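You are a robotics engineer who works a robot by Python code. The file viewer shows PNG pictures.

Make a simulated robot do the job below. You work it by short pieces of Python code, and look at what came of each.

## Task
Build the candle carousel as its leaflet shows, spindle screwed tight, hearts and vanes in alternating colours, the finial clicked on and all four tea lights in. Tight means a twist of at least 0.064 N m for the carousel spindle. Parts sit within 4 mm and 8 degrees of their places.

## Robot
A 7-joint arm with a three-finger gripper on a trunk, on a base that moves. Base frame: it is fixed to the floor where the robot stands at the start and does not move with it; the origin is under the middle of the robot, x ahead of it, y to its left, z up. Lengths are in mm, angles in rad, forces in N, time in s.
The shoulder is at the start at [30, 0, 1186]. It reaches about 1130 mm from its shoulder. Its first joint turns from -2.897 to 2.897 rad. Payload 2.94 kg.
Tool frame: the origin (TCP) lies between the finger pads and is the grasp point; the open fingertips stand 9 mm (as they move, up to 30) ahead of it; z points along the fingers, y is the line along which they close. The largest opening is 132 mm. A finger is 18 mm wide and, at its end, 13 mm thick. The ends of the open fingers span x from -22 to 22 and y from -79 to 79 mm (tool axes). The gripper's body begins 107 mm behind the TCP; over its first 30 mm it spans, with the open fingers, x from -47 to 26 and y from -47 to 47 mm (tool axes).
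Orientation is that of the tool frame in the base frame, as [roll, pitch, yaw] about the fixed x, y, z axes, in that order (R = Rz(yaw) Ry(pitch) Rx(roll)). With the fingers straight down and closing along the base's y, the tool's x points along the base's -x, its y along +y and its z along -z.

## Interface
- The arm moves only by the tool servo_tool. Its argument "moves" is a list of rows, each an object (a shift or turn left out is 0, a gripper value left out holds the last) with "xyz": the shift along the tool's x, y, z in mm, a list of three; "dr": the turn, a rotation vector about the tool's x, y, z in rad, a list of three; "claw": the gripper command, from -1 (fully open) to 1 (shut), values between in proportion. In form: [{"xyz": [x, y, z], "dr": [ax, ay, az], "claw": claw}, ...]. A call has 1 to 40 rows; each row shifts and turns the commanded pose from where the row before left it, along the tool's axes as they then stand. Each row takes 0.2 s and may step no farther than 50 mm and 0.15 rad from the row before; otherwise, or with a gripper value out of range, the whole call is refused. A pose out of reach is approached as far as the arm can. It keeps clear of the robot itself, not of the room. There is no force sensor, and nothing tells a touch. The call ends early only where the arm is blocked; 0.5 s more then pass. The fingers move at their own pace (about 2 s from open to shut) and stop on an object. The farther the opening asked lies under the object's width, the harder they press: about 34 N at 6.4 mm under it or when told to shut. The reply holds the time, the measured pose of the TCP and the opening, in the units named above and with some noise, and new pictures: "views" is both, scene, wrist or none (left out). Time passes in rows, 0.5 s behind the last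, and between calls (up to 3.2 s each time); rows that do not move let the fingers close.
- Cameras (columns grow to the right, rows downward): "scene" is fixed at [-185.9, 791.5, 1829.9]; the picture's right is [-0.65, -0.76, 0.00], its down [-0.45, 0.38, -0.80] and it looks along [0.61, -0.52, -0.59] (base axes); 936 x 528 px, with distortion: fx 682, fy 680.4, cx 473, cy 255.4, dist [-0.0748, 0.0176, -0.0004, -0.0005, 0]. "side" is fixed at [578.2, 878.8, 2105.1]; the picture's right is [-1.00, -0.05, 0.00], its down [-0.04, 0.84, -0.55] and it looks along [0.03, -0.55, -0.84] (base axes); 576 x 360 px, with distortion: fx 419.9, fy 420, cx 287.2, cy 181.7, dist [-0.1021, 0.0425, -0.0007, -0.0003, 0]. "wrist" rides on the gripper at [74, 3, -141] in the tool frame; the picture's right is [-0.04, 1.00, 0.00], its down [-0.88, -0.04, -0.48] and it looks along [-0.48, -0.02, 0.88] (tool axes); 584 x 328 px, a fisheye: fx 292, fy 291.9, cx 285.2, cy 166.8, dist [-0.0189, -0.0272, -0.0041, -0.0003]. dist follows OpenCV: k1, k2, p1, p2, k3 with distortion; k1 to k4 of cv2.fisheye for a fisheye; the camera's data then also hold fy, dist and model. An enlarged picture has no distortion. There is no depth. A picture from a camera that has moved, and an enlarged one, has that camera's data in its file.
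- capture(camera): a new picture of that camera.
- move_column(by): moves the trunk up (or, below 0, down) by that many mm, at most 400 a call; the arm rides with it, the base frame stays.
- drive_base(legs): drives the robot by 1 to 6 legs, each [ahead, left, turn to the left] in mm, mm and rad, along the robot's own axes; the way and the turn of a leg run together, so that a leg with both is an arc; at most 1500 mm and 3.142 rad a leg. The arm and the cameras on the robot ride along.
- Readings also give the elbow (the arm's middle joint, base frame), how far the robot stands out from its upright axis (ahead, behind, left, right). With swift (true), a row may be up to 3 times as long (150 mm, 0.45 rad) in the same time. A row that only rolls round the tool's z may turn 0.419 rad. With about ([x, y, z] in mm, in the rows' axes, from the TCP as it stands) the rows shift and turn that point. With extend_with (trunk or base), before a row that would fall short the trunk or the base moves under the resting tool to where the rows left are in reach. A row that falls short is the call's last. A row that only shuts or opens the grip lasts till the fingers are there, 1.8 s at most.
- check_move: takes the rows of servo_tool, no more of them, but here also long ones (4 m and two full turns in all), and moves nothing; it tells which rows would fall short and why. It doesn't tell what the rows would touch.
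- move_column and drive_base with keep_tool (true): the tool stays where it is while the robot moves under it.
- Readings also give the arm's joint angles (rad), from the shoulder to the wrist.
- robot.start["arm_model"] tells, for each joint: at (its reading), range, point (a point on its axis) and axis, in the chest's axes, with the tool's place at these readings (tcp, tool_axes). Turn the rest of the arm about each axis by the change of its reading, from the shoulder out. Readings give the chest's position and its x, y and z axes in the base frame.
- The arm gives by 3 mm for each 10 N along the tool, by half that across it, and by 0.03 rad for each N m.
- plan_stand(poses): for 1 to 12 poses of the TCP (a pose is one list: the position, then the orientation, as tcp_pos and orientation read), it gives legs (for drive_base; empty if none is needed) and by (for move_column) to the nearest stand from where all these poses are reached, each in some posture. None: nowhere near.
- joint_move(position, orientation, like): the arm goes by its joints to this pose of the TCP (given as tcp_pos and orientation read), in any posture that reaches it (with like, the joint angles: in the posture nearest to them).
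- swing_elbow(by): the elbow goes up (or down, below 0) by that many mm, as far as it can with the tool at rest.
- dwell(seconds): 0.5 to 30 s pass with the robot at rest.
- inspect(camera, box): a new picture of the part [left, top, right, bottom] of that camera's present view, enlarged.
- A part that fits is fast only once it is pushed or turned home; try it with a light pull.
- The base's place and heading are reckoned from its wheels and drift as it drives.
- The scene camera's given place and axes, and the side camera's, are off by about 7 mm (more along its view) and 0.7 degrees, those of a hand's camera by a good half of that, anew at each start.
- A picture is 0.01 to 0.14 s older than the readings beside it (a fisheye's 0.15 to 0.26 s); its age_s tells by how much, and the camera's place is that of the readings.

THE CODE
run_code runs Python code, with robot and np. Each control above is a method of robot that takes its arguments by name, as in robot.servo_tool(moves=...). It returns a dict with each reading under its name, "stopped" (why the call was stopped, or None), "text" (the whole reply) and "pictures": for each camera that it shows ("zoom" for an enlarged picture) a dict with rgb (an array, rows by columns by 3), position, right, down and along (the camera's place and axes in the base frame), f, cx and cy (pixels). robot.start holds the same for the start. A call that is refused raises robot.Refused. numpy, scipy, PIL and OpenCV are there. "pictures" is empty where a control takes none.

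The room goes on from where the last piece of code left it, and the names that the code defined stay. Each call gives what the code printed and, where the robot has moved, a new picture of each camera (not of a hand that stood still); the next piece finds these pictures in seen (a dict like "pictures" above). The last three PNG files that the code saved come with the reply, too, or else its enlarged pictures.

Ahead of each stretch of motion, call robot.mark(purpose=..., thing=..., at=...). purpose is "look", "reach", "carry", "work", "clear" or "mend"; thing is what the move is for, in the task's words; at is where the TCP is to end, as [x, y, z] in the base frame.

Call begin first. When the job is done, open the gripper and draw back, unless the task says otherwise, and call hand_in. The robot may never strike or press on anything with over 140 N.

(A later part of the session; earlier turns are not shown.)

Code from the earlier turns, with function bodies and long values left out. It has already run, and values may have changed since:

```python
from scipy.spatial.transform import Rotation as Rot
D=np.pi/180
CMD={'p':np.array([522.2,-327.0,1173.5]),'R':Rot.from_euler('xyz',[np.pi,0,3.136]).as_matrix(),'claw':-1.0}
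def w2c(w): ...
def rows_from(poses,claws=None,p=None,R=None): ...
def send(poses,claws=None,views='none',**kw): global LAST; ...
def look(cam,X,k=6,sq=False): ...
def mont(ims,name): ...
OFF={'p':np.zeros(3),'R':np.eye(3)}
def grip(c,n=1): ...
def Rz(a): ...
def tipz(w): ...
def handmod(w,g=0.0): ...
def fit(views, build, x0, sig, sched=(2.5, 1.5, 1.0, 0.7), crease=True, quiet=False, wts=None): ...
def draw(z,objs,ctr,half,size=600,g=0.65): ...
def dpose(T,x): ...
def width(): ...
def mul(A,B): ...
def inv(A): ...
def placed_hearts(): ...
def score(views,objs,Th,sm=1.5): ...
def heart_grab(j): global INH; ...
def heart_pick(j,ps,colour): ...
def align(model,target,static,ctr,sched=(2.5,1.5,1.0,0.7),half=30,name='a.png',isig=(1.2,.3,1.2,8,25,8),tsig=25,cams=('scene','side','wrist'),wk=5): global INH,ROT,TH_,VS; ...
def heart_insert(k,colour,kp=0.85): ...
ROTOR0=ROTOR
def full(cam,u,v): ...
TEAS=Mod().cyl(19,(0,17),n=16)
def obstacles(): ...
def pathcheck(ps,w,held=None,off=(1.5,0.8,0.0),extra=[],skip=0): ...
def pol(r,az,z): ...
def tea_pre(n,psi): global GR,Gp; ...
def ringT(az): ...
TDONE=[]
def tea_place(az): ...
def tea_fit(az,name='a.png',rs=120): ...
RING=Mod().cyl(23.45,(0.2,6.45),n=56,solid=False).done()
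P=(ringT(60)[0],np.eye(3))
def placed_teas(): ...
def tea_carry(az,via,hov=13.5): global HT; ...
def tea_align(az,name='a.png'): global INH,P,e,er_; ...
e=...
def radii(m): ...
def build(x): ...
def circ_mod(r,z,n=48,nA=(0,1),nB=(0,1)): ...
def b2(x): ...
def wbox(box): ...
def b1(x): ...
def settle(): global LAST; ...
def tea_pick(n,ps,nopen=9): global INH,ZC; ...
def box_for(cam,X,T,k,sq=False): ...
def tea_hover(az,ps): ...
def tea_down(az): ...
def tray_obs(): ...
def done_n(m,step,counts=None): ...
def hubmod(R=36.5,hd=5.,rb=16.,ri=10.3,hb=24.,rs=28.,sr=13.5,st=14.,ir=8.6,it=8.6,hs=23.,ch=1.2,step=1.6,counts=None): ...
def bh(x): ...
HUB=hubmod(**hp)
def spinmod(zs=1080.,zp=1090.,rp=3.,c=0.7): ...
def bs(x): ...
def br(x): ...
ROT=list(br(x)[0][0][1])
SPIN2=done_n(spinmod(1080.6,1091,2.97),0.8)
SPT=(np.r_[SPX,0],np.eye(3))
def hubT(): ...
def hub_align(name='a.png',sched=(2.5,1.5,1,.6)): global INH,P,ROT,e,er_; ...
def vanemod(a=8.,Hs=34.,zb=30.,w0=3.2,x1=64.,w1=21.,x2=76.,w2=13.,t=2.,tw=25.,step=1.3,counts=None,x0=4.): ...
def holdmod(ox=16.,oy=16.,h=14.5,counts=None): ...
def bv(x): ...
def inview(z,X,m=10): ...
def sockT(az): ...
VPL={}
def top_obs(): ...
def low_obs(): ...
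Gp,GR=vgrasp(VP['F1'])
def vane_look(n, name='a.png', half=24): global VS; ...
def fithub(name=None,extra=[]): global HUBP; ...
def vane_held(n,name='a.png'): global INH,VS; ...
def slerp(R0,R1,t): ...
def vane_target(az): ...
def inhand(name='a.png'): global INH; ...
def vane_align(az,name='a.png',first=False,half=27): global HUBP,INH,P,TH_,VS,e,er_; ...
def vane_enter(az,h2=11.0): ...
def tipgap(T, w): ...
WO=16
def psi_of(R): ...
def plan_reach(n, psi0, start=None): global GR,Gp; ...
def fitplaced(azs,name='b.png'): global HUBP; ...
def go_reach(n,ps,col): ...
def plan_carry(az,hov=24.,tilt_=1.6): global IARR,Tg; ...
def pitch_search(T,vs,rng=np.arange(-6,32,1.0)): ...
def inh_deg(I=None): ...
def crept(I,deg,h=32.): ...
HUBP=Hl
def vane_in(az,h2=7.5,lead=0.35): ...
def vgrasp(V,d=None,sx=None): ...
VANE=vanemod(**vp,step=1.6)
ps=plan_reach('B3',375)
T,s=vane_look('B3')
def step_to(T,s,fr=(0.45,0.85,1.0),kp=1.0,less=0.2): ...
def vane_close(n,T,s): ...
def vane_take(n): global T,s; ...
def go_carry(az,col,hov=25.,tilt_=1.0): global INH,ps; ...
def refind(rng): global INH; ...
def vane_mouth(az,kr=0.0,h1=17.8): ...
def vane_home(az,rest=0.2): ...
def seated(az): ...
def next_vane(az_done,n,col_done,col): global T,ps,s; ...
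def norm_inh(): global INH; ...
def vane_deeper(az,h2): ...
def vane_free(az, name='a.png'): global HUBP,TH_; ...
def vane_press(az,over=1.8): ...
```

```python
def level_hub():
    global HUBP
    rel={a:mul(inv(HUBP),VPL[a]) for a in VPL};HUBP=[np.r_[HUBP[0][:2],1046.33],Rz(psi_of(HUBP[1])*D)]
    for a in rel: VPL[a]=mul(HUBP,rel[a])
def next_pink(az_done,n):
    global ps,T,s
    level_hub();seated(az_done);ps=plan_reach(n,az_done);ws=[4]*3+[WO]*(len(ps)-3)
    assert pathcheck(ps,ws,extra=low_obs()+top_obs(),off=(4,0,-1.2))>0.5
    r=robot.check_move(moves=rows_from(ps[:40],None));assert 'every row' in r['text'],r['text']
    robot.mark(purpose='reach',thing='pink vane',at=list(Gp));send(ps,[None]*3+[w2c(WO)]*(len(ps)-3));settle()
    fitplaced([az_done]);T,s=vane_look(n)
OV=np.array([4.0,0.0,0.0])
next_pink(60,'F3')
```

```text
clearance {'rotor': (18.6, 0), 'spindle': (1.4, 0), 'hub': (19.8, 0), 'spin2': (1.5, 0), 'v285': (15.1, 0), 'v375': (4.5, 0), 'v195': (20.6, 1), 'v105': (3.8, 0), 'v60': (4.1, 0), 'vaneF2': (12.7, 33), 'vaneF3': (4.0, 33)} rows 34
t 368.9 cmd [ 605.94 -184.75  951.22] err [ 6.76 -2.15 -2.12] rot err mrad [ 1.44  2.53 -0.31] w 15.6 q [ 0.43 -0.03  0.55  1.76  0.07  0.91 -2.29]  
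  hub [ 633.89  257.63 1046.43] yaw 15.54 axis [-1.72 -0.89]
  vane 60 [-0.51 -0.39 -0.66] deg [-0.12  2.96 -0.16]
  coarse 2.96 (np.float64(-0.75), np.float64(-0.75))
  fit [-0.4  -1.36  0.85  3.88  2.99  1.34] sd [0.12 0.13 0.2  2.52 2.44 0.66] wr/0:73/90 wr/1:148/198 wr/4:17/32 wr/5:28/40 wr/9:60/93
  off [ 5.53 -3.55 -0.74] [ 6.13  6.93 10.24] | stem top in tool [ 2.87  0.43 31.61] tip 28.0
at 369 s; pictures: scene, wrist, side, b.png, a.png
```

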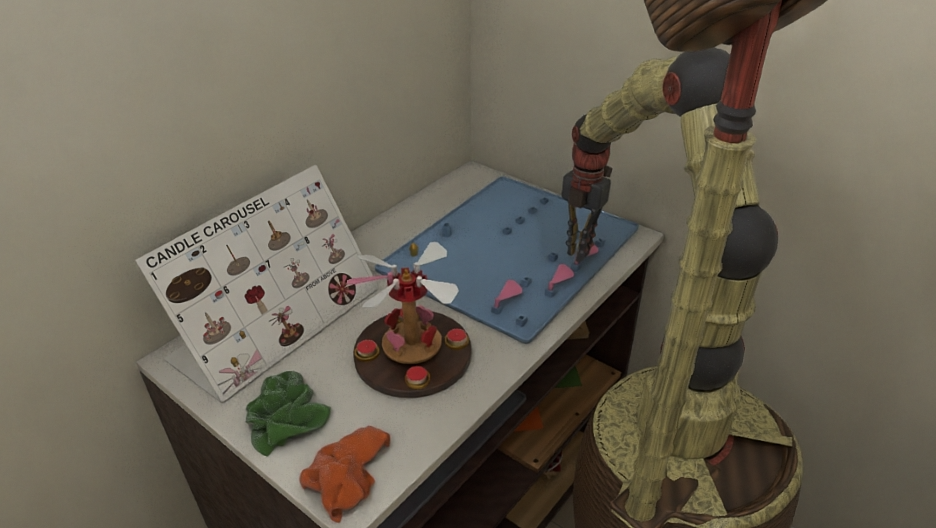

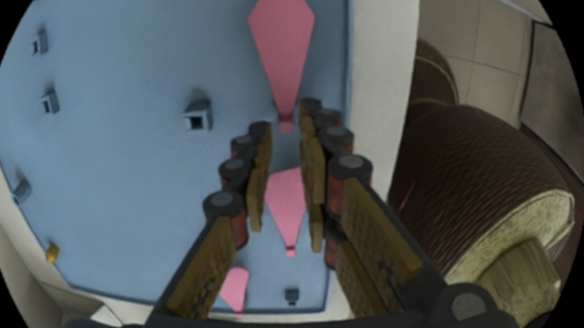

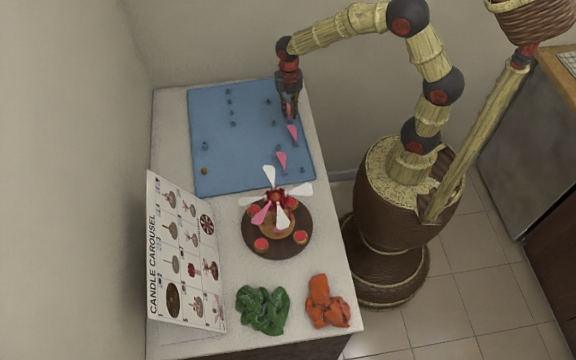

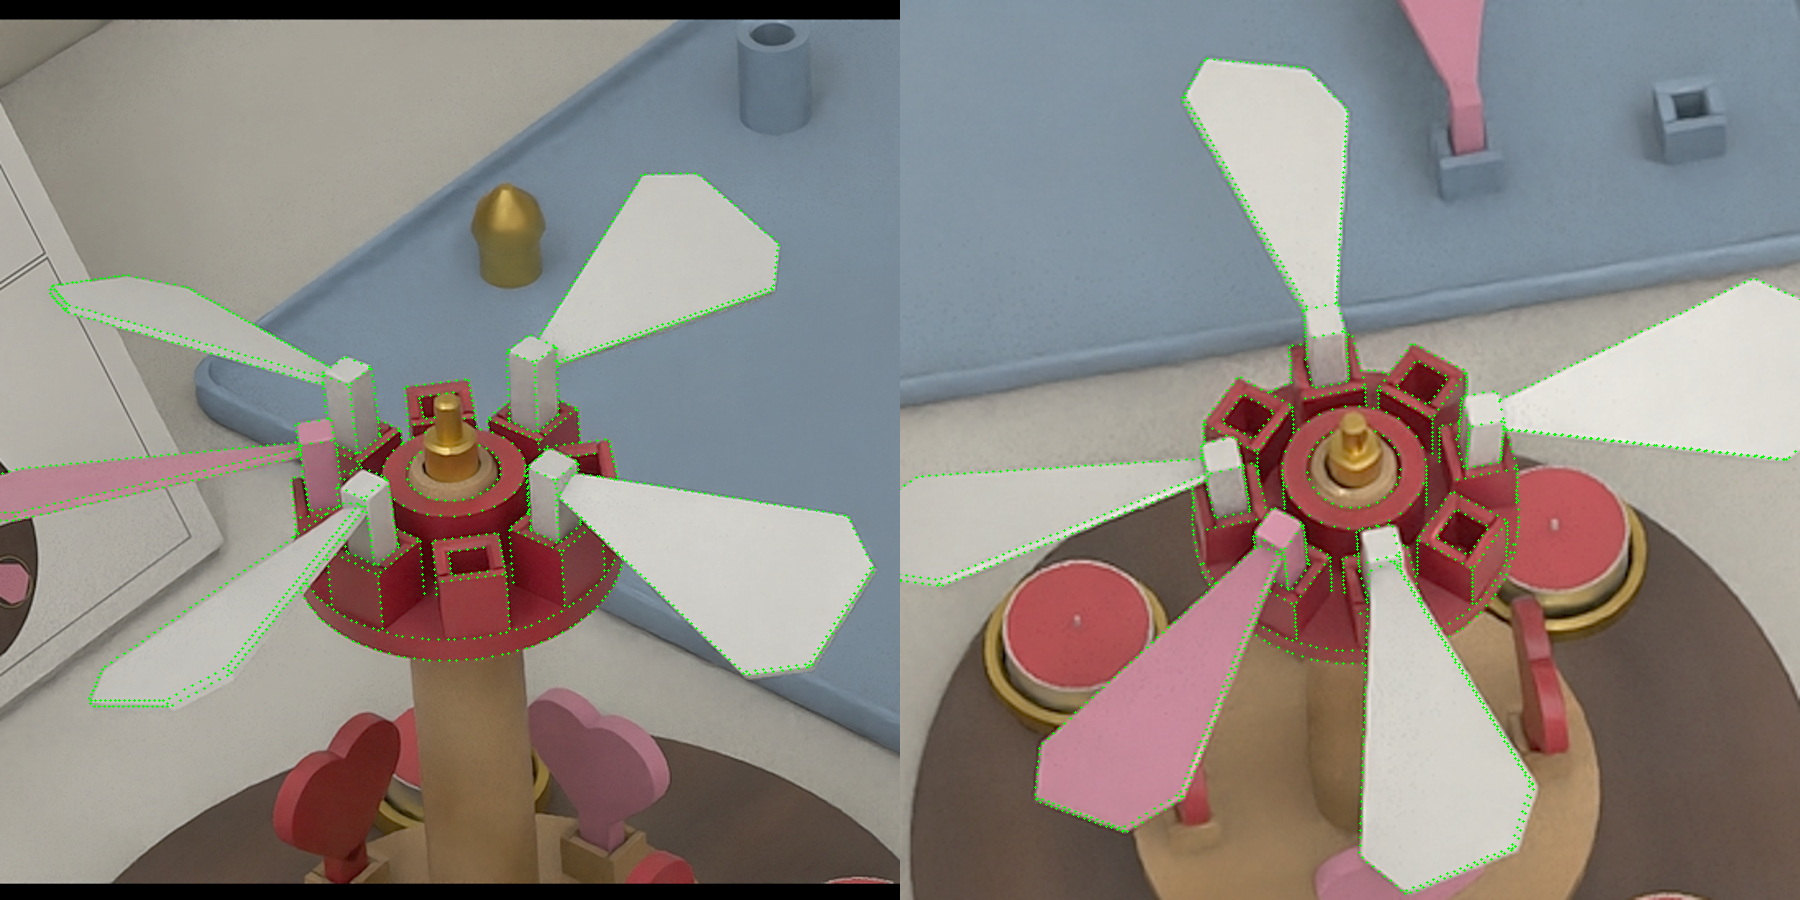

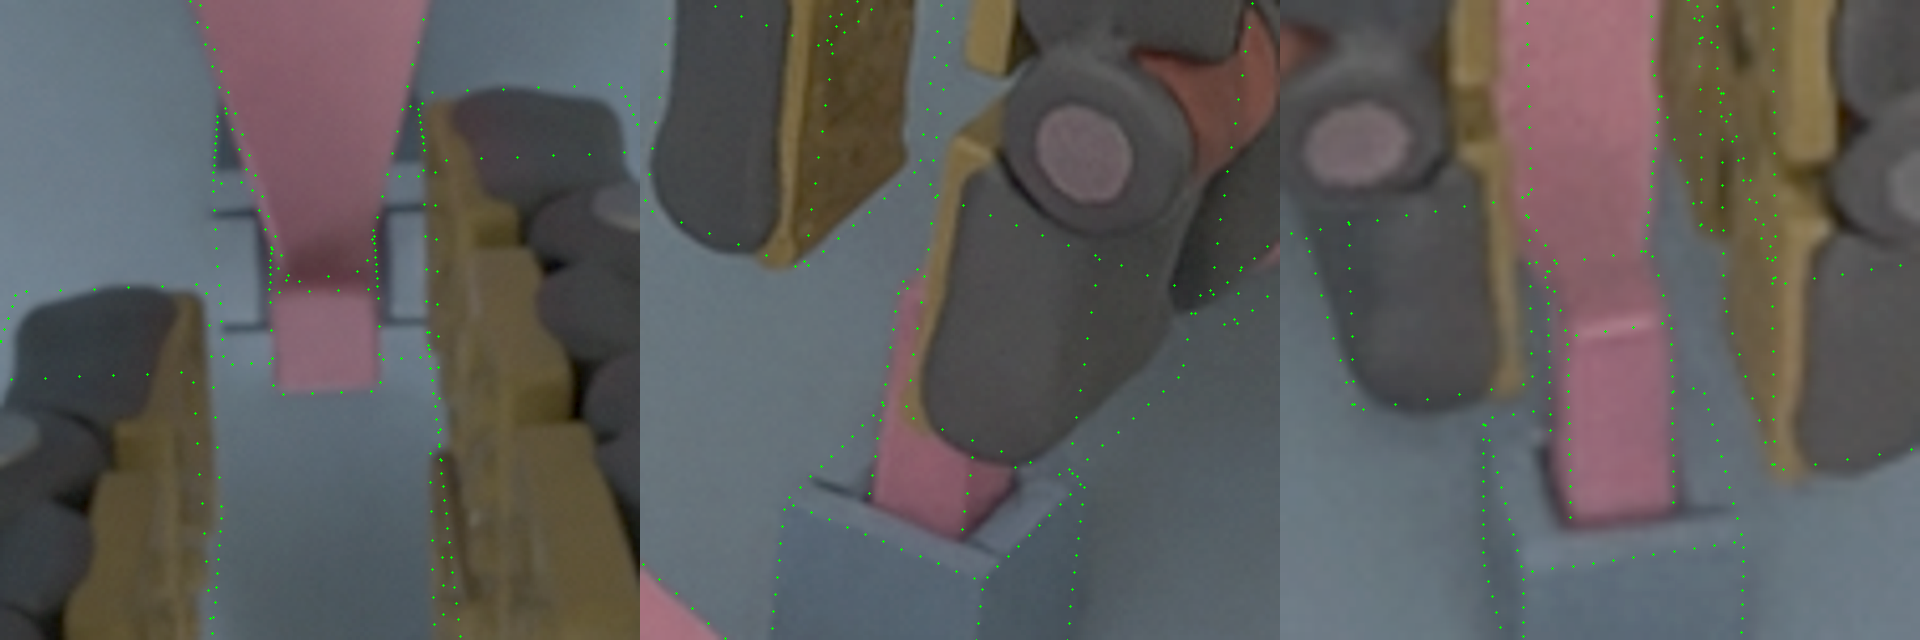

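```python
import inspect as _i
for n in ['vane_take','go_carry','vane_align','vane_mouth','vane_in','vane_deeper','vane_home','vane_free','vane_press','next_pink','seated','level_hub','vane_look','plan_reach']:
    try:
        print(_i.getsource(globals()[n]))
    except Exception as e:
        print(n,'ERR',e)
```

```text
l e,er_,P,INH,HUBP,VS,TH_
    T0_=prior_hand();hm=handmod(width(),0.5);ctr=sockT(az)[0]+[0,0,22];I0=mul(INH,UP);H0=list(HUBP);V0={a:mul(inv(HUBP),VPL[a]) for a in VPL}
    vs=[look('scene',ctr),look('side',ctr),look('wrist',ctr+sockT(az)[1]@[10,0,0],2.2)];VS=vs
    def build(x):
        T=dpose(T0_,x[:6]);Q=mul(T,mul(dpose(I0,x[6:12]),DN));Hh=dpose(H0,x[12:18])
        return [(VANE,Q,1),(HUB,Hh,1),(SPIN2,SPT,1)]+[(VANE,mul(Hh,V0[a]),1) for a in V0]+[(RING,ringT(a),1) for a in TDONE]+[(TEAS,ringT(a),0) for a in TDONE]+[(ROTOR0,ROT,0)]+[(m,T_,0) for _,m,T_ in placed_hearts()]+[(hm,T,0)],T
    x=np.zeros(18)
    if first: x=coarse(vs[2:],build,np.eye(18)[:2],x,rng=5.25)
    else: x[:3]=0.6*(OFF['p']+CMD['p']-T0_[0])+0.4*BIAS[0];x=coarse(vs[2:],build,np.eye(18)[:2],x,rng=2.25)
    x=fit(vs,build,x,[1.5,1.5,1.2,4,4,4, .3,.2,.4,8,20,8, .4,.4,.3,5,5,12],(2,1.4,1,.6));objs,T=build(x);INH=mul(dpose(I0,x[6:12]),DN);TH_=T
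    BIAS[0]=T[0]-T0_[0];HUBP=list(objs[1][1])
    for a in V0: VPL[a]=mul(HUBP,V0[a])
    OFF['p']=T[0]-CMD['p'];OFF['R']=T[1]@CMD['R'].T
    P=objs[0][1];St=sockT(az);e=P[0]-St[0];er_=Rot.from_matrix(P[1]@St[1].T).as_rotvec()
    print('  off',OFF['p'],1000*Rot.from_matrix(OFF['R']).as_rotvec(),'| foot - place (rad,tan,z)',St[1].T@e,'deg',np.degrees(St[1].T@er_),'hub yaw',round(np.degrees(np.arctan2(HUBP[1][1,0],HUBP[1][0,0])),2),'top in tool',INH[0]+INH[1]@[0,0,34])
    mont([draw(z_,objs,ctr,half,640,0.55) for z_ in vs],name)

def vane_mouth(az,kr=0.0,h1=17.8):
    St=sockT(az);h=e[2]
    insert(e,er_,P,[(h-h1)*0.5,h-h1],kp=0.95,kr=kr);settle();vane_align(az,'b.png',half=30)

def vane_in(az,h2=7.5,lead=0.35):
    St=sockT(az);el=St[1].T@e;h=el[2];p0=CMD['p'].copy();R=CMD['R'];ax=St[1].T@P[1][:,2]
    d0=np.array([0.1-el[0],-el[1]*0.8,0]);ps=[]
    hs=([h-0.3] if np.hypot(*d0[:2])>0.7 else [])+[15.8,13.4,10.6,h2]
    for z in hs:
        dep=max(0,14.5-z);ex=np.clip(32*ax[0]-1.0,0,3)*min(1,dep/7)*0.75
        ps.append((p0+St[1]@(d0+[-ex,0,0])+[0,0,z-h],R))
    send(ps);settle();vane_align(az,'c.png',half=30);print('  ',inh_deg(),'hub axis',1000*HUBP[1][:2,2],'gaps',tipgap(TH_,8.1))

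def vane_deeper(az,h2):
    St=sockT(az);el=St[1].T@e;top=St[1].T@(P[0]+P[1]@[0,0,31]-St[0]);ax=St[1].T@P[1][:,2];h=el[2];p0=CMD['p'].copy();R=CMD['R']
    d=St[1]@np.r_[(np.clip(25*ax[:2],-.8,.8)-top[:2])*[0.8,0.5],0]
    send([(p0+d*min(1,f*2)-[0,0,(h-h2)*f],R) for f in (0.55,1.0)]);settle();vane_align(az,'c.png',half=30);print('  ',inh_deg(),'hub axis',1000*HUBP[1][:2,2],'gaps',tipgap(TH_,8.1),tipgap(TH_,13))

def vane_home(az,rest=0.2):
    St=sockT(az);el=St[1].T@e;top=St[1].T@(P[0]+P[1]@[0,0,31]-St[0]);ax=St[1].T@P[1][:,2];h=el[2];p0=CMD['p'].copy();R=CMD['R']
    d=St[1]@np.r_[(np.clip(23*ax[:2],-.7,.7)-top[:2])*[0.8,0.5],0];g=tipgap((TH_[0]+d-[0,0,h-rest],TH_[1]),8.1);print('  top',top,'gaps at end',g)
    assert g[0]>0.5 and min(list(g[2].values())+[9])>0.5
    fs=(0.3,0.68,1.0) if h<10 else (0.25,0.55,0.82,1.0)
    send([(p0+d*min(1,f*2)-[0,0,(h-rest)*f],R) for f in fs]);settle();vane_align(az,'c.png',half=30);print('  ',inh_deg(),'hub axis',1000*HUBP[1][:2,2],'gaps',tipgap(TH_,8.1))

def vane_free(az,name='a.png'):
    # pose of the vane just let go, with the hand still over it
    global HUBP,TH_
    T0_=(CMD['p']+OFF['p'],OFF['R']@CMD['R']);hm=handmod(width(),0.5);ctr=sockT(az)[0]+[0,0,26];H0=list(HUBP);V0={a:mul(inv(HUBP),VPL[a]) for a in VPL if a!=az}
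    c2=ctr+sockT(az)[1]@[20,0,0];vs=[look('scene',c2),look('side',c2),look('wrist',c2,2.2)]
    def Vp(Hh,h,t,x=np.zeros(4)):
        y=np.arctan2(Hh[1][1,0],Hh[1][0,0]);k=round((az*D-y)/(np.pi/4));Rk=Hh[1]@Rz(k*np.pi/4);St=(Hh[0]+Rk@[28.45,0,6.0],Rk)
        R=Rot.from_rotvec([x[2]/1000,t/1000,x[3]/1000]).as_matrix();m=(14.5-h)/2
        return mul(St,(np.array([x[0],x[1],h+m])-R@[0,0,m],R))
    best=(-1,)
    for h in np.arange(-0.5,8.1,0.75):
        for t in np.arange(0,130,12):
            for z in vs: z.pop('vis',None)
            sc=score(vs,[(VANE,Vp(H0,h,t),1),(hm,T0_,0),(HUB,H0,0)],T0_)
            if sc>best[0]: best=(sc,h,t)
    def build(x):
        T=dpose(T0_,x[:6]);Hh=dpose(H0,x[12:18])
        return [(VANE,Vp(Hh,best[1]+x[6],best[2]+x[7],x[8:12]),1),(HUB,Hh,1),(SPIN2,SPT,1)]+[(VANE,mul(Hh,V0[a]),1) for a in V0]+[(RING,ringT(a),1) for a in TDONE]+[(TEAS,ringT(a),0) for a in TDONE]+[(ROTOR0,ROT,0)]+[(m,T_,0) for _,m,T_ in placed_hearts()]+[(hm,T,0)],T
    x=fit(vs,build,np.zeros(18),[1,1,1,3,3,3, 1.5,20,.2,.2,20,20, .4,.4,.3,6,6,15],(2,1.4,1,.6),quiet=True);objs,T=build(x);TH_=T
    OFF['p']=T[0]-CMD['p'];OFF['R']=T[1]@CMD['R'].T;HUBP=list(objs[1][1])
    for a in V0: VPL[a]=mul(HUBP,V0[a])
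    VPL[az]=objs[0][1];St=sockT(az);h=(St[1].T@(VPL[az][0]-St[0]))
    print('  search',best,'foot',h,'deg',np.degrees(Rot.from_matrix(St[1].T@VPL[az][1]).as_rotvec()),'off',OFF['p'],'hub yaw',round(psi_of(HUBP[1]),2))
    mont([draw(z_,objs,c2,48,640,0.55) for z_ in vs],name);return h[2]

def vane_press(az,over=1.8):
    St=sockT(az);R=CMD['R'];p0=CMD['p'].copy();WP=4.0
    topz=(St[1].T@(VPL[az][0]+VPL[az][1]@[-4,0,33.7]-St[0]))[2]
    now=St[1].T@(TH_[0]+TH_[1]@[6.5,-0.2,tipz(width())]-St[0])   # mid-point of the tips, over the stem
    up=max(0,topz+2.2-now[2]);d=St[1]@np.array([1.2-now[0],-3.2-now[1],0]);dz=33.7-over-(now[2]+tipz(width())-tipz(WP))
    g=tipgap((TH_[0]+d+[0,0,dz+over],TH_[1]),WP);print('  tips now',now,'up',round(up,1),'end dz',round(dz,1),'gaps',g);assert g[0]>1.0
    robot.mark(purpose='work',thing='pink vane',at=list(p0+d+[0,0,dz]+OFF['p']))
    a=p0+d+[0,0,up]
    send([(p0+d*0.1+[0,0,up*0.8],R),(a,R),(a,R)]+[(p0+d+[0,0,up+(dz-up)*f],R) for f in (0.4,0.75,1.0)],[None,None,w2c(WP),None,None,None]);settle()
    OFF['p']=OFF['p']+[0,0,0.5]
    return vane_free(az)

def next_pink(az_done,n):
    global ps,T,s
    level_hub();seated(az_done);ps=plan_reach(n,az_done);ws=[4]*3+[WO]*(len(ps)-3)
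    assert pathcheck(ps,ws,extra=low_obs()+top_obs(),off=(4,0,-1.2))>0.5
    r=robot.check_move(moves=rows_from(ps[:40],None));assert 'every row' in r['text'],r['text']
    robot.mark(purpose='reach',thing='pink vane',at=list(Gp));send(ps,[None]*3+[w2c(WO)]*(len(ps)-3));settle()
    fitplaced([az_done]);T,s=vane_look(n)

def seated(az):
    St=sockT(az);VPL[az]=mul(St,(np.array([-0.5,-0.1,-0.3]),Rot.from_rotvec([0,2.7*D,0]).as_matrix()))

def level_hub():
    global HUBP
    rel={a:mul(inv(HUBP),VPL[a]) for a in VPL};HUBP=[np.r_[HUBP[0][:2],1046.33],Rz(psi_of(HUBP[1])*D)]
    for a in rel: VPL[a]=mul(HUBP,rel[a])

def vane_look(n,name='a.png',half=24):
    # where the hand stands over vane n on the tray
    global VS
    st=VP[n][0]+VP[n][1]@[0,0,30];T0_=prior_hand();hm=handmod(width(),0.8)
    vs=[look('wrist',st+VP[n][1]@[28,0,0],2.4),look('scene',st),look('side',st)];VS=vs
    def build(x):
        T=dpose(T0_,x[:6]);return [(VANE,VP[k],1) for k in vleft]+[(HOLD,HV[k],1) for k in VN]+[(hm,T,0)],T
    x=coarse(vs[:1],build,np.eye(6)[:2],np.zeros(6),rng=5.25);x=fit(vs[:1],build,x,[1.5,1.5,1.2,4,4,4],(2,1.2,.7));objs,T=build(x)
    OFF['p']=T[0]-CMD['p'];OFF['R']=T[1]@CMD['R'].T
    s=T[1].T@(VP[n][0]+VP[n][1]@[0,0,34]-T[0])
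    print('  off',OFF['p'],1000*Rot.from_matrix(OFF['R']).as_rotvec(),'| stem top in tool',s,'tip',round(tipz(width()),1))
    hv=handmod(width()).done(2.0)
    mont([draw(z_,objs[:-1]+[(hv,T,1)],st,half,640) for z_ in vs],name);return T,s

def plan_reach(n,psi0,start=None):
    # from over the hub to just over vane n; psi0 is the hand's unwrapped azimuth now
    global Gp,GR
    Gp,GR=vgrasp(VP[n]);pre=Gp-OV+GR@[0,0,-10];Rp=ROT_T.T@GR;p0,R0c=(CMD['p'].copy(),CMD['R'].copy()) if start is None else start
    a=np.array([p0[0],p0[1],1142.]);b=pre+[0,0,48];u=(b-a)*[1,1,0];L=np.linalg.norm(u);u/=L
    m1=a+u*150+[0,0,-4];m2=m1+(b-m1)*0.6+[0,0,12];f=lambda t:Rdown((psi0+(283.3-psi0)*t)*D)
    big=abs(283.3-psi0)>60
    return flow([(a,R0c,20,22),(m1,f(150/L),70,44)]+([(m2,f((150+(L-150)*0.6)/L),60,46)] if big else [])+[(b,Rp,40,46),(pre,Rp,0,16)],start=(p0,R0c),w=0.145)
at 369 s; pictures: none, as the robot has not moved
```

```python
vane_take('F3')
```

```text
t 371.1 cmd [ 603.64 -180.86  942.21] err [ 5.46 -0.64 -0.01] rot err mrad [1.43 2.54 7.69] w 15.6 q [ 0.43 -0.04  0.56  1.77  0.07  0.89 -2.29]  
  coarse 2.92 (np.float64(-0.75), np.float64(-1.5))
  fit [-0.61 -1.79  0.31  3.97  2.82  1.01] sd [0.1  0.15 0.23 2.42 2.48 0.66] wr/0:66/73 wr/1:129/180 wr/4:17/28 wr/5:28/47 wr/9:62/93
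  off [ 4.91 -1.93 -1.04] [6.16 5.75 9.8 ] | stem top in tool [ 8.19 -0.99 21.86] tip 28.0
t 372.8 cmd [ 604.61 -182.2   942.3 ] err [ 6.69 -0.3  -1.1 ] rot err mrad [3.37 3.   7.69] w 8.0 q [ 0.43 -0.03  0.56  1.77  0.07  0.89 -2.29]  
  fit [-0.68 -0.9   0.1   3.47  3.29  1.41  0.33  0.52  0.07 -6.92  5.87  0.49] sd [ 0.13  0.21  0.23  2.47  2.43  1.1   0.12  0.19  0.3   5.81 10.34  2.23] wr/0:141/191 wr/1:36/39 wr/4:11/16 wr/5:17/20 wr/9:64/93 sc/0:34/51 sc/1:133/200 sc/2:102/143 sc/4:61/85 sc/5:44/54 sc/6:70/89 sc/8:69/93 sc/9:76/93 si/0:25/29 si/1:147/199 si/4:28/45 si/5:38/52 si/6:5/5 si/8:9/17 si/9:52/73 si/10:53/73
  stem top in tool [ 7.19 -0.24 22.41] turn in hand (deg) [-0.31  0.17  0.58] w 8.0
at 373 s; pictures: scene, wrist, side, a.png, b.png
```

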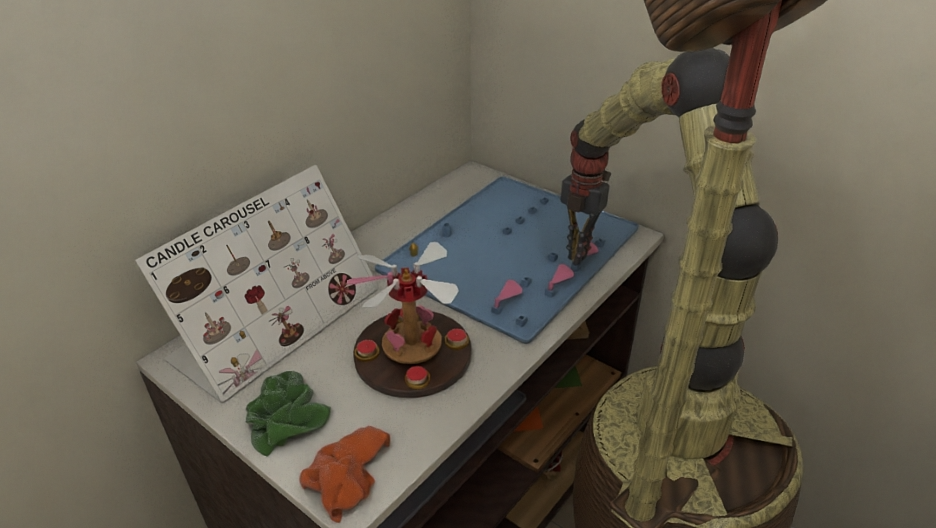

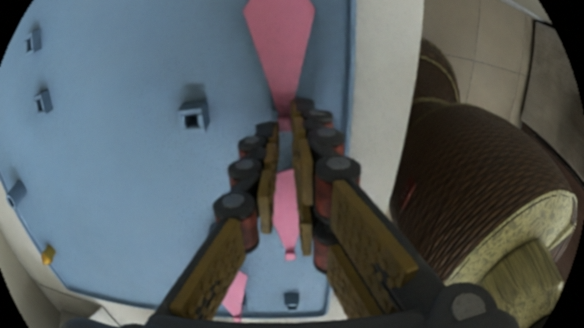

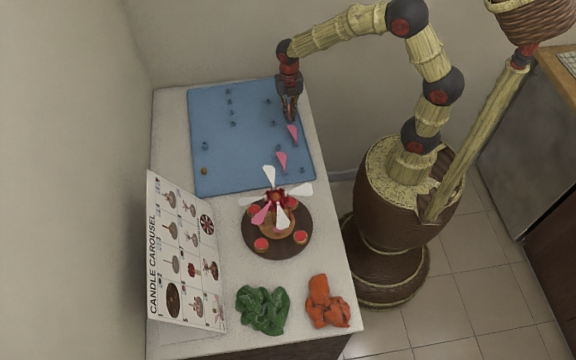

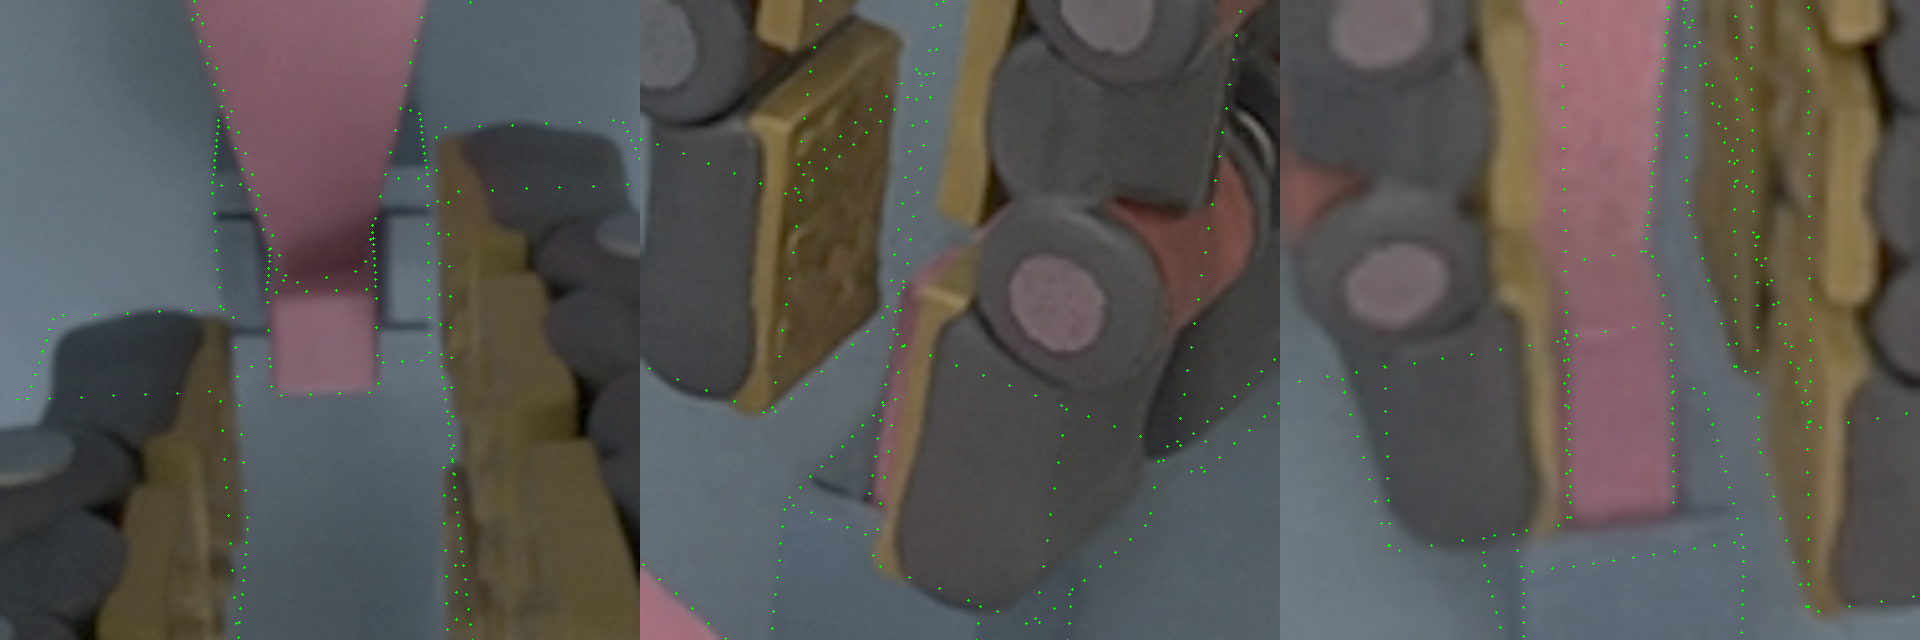

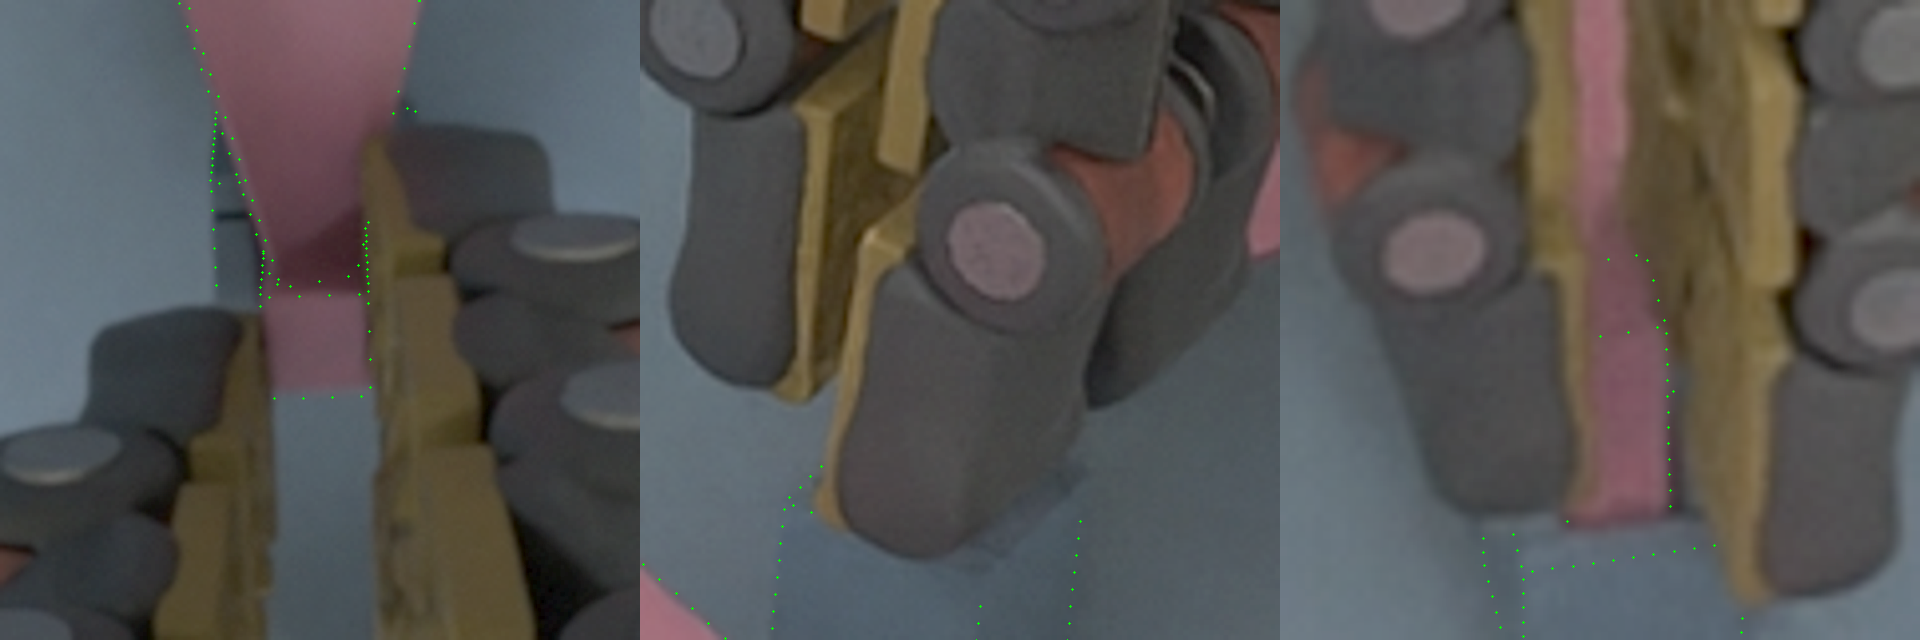

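```python
go_carry(150,'pink',tilt_=0.6,hov=24.5)
```

```text
  clearance {'vaneF2': (17.8, 0), 'v285': (20.9, 22), 'v195': (10.1, 21), 'rotor': (15.1, 21), 'spindle': (14.7, 22), 'hub': (8.5, 22), 'spin2': (15.3, 22), 'v375': (19.9, 22), 'v105': (10.8, 22), 'v60': (18.5, 22)} rows 23
t 378.9 cmd [ 610.52  268.56 1134.68] err [ 3.78  0.64 -0.98] rot err mrad [-1.13  3.78 10.61] w 8.0 q [-0.56 -0.05  0.35  1.56  0.    1.26  1.06]  
  pitch search 0.0 4.89
  coarse 4.69 (np.float64(0.75), np.float64(-1.5))
  fit [ -0.18  -1.38   0.52  -0.37  -0.5    0.41   0.32   0.2    0.3  -14.39  -9.85   3.6    0.03  -0.04  -0.08  -0.94  -0.93   0.16] sd [0.09 0.09 0.13 1.17 1.07 0.74 0.07 0.07 0.2  4.76 3.19 1.62 0.05 0.04 0.05 0.79 0.73 0.57] sc/0:144/157 sc/1:247/275 sc/2:6/6 sc/3:84/135 sc/4:160/176 sc/5:118/176 sc/6:82/231 sc/7:148/181 sc/11:16/19 si/0:119/131 si/1:308/355 si/2:14/14 si/3:9/10 si/4:187/196 si/5:142/142 si/6:78/207 si/7:179/226 si/10:20/20 si/11:35/42 wr/0:141/192 wr/1:113/131 wr/2:47/69 wr/3:8/15 wr/5:120/135 wr/6:73/142 wr/7:84/119 wr/8:25/41 wr/10:12/12
  off [ 3.58 -0.31 -0.51] [-4.38  4.04 10.87] | foot - place (rad,tan,z) [ 0.6  -0.1  25.14] deg [-0.64  0.77  0.  ] hub yaw 15.55 top in tool [ 7.35 -0.19 22.71]
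  in hand deg [ 0.08 -0.43  0.21] planned [ 0.9   0.13 -0.  ]
at 379 s; pictures: scene, wrist, side, a.png
```

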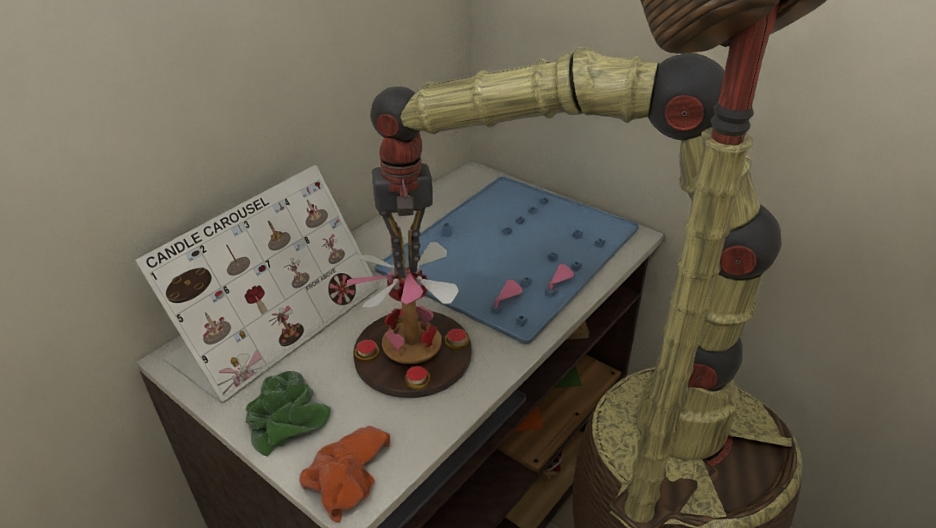

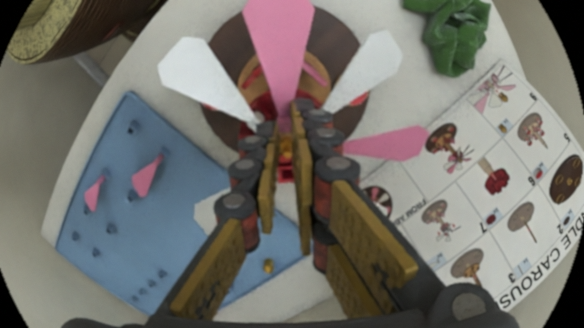

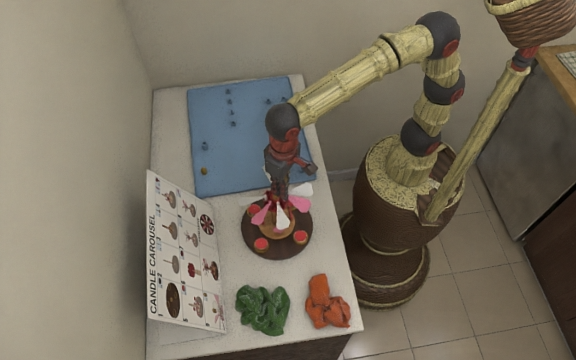

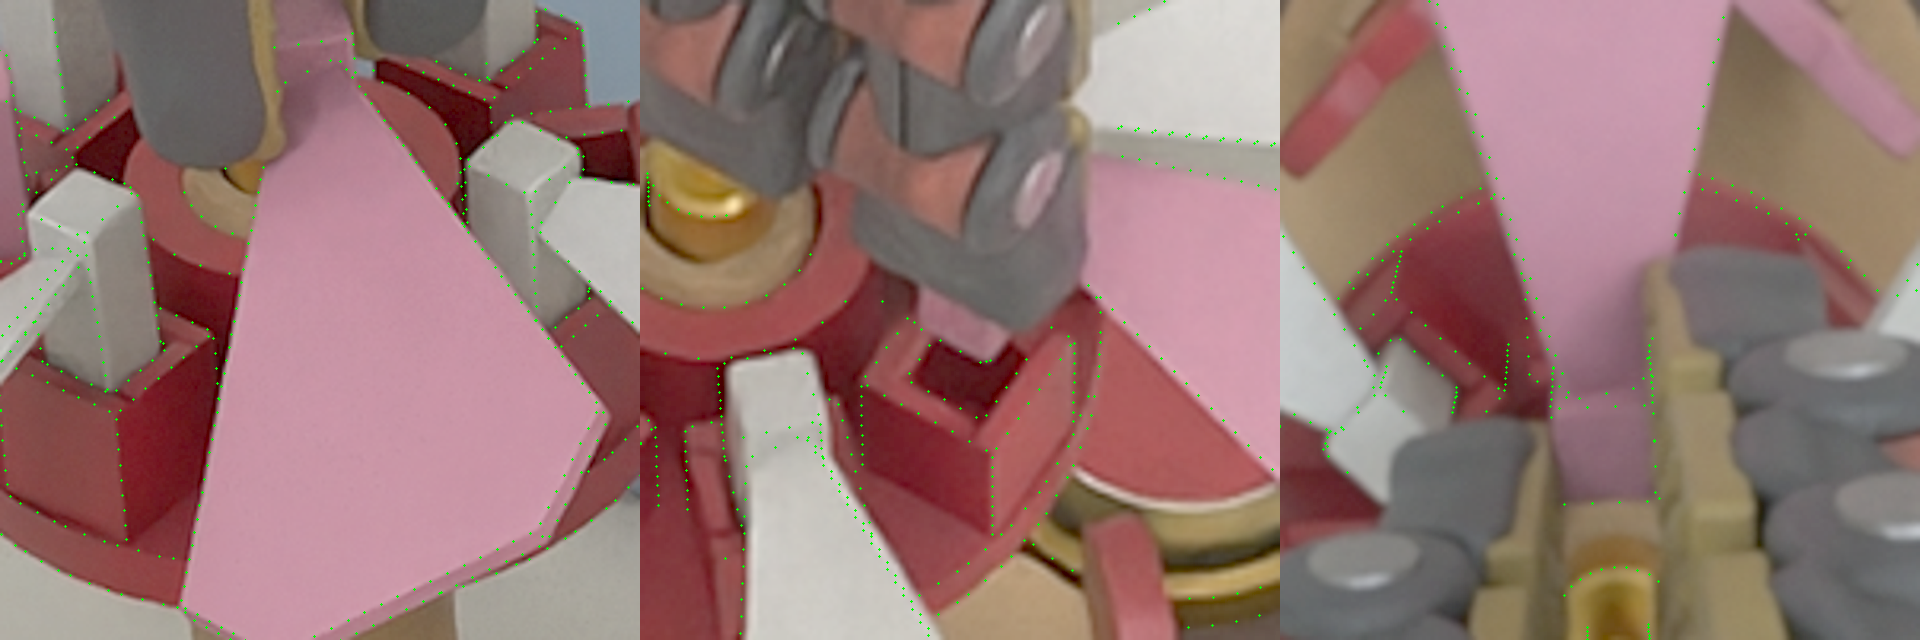

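```python
vane_mouth(150)
```

```text
t 380.1 cmd [ 611.04  268.2  1127.35] err [ 4.16  0.   -1.55] rot err mrad [-2.87  4.77 10.59] w 8.0 q [-0.56 -0.05  0.35  1.57  0.    1.24  1.06]  
  coarse 4.74 (np.float64(0.0), np.float64(-0.75))
  fit [-0.53 -0.85  0.47 -1.28  0.82 -0.42  0.01  0.07 -0.02 -7.22 -1.54 -1.69 -0.02  0.    0.01 -0.25  0.52 -0.45] sd [0.09 0.09 0.12 1.3  1.13 0.73 0.07 0.07 0.19 4.69 3.12 1.62 0.05 0.04 0.05 0.81 0.71 0.57] sc/0:143/157 sc/1:249/275 sc/2:16/20 sc/3:75/111 sc/4:149/171 sc/5:124/181 sc/6:91/227 sc/7:147/181 sc/11:17/19 si/0:117/131 si/1:290/335 si/4:187/196 si/5:142/142 si/6:87/207 si/7:186/226 si/10:16/16 si/11:36/42 wr/0:136/193 wr/1:121/142 wr/2:51/73 wr/3:5/13 wr/5:110/136 wr/6:74/141 wr/7:83/112 wr/8:20/42 wr/10:8/10
  off [ 3.68 -1.35 -1.29] [-4.73  4.64 10.49] | foot - place (rad,tan,z) [-0.63  0.6  17.03] deg [-1.04  0.86  0.1 ] hub yaw 15.53 top in tool [ 7.37 -0.15 22.69]
at 381 s; pictures: scene, wrist, side, b.png
```

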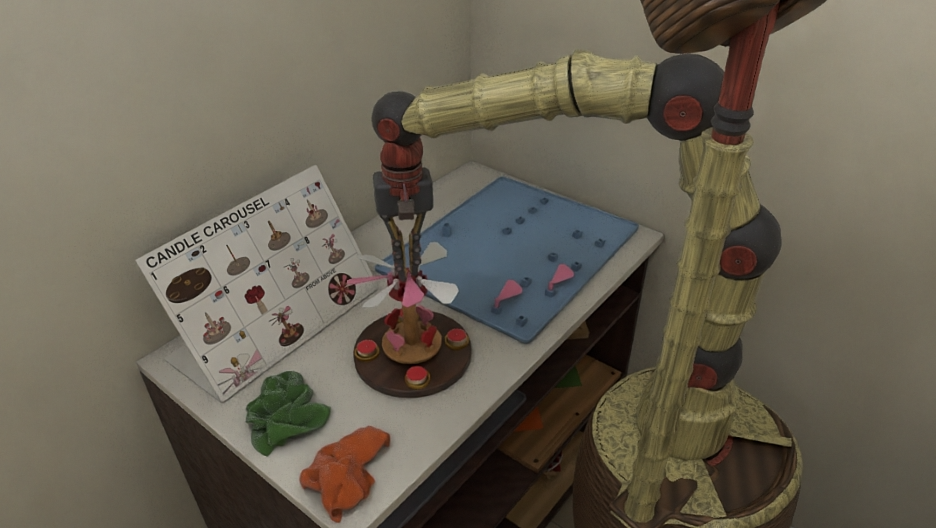

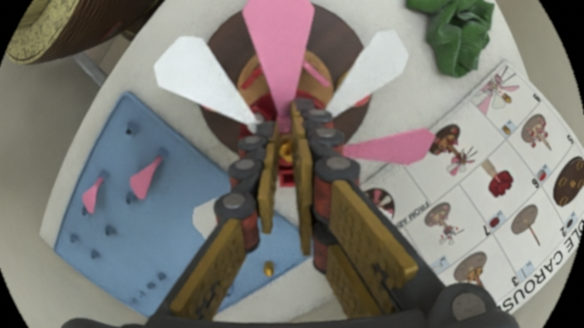

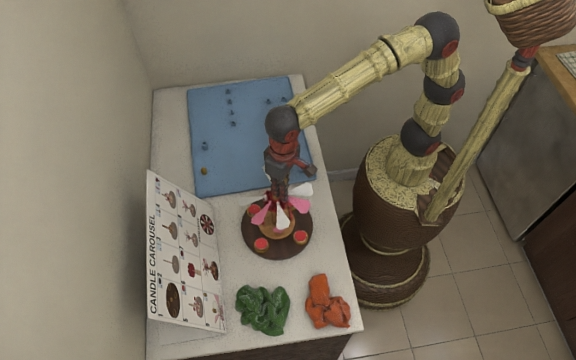

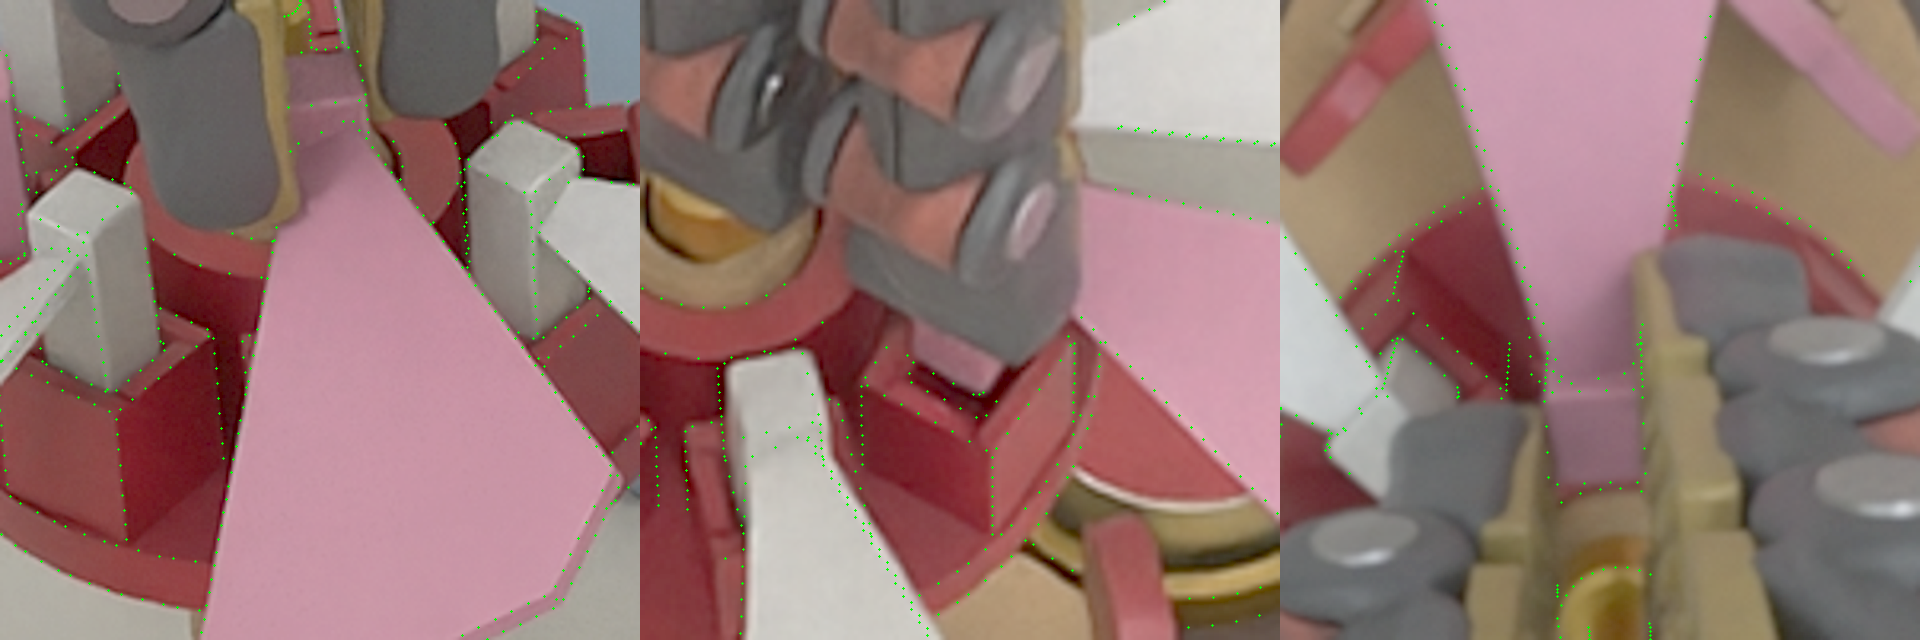

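```python
vane_in(150,10.0)
```

```text
t 381.9 cmd [ 610.64  268.97 1120.32] err [ 4.36 -0.37 -0.82] rot err mrad [-2.87  4.77 10.59] w 8.0 q [-0.56 -0.05  0.36  1.58  0.    1.22  1.06]  
  coarse 4.65 (np.float64(0.75), np.float64(0.75))
  fit [-0.95  0.14  0.01 -0.17  1.25  0.73  0.01 -0.05  0.06 -5.83  0.43 -0.64 -0.42  0.38 -0.2   1.45 -4.63  2.26] sd [0.09 0.08 0.12 1.22 1.16 0.76 0.07 0.07 0.19 4.68 3.17 1.52 0.05 0.04 0.06 0.77 0.73 0.56] sc/0:141/158 sc/1:229/262 sc/2:28/34 sc/3:54/110 sc/4:97/166 sc/5:128/178 sc/6:94/221 sc/7:151/182 sc/11:16/19 si/0:118/124 si/1:262/303 si/4:170/196 si/5:137/139 si/6:73/205 si/7:180/226 si/10:14/15 si/11:37/44 wr/0:142/196 wr/1:104/116 wr/2:54/68 wr/3:4/9 wr/5:111/132 wr/6:49/136 wr/7:77/101 wr/8:22/43 wr/10:9/13
  off [ 3.48 -0.84 -1.23] [-4.02  5.27 11.77] | foot - place (rad,tan,z) [ 0.01 -0.36 10.31] deg [-1.19  0.59  0.08] hub yaw 15.66 top in tool [ 7.37 -0.22 22.74]
   [-0.67 -0.49  0.08] hub axis [-6.76 -1.16] gaps (np.float64(1.28), np.float64(11.42), {285: np.float64(22.39), 375: np.float64(13.55), 195: np.float64(6.36), 105: np.float64(5.71), 60: np.float64(9.24)})
at 382 s; pictures: scene, wrist, side, c.png
```

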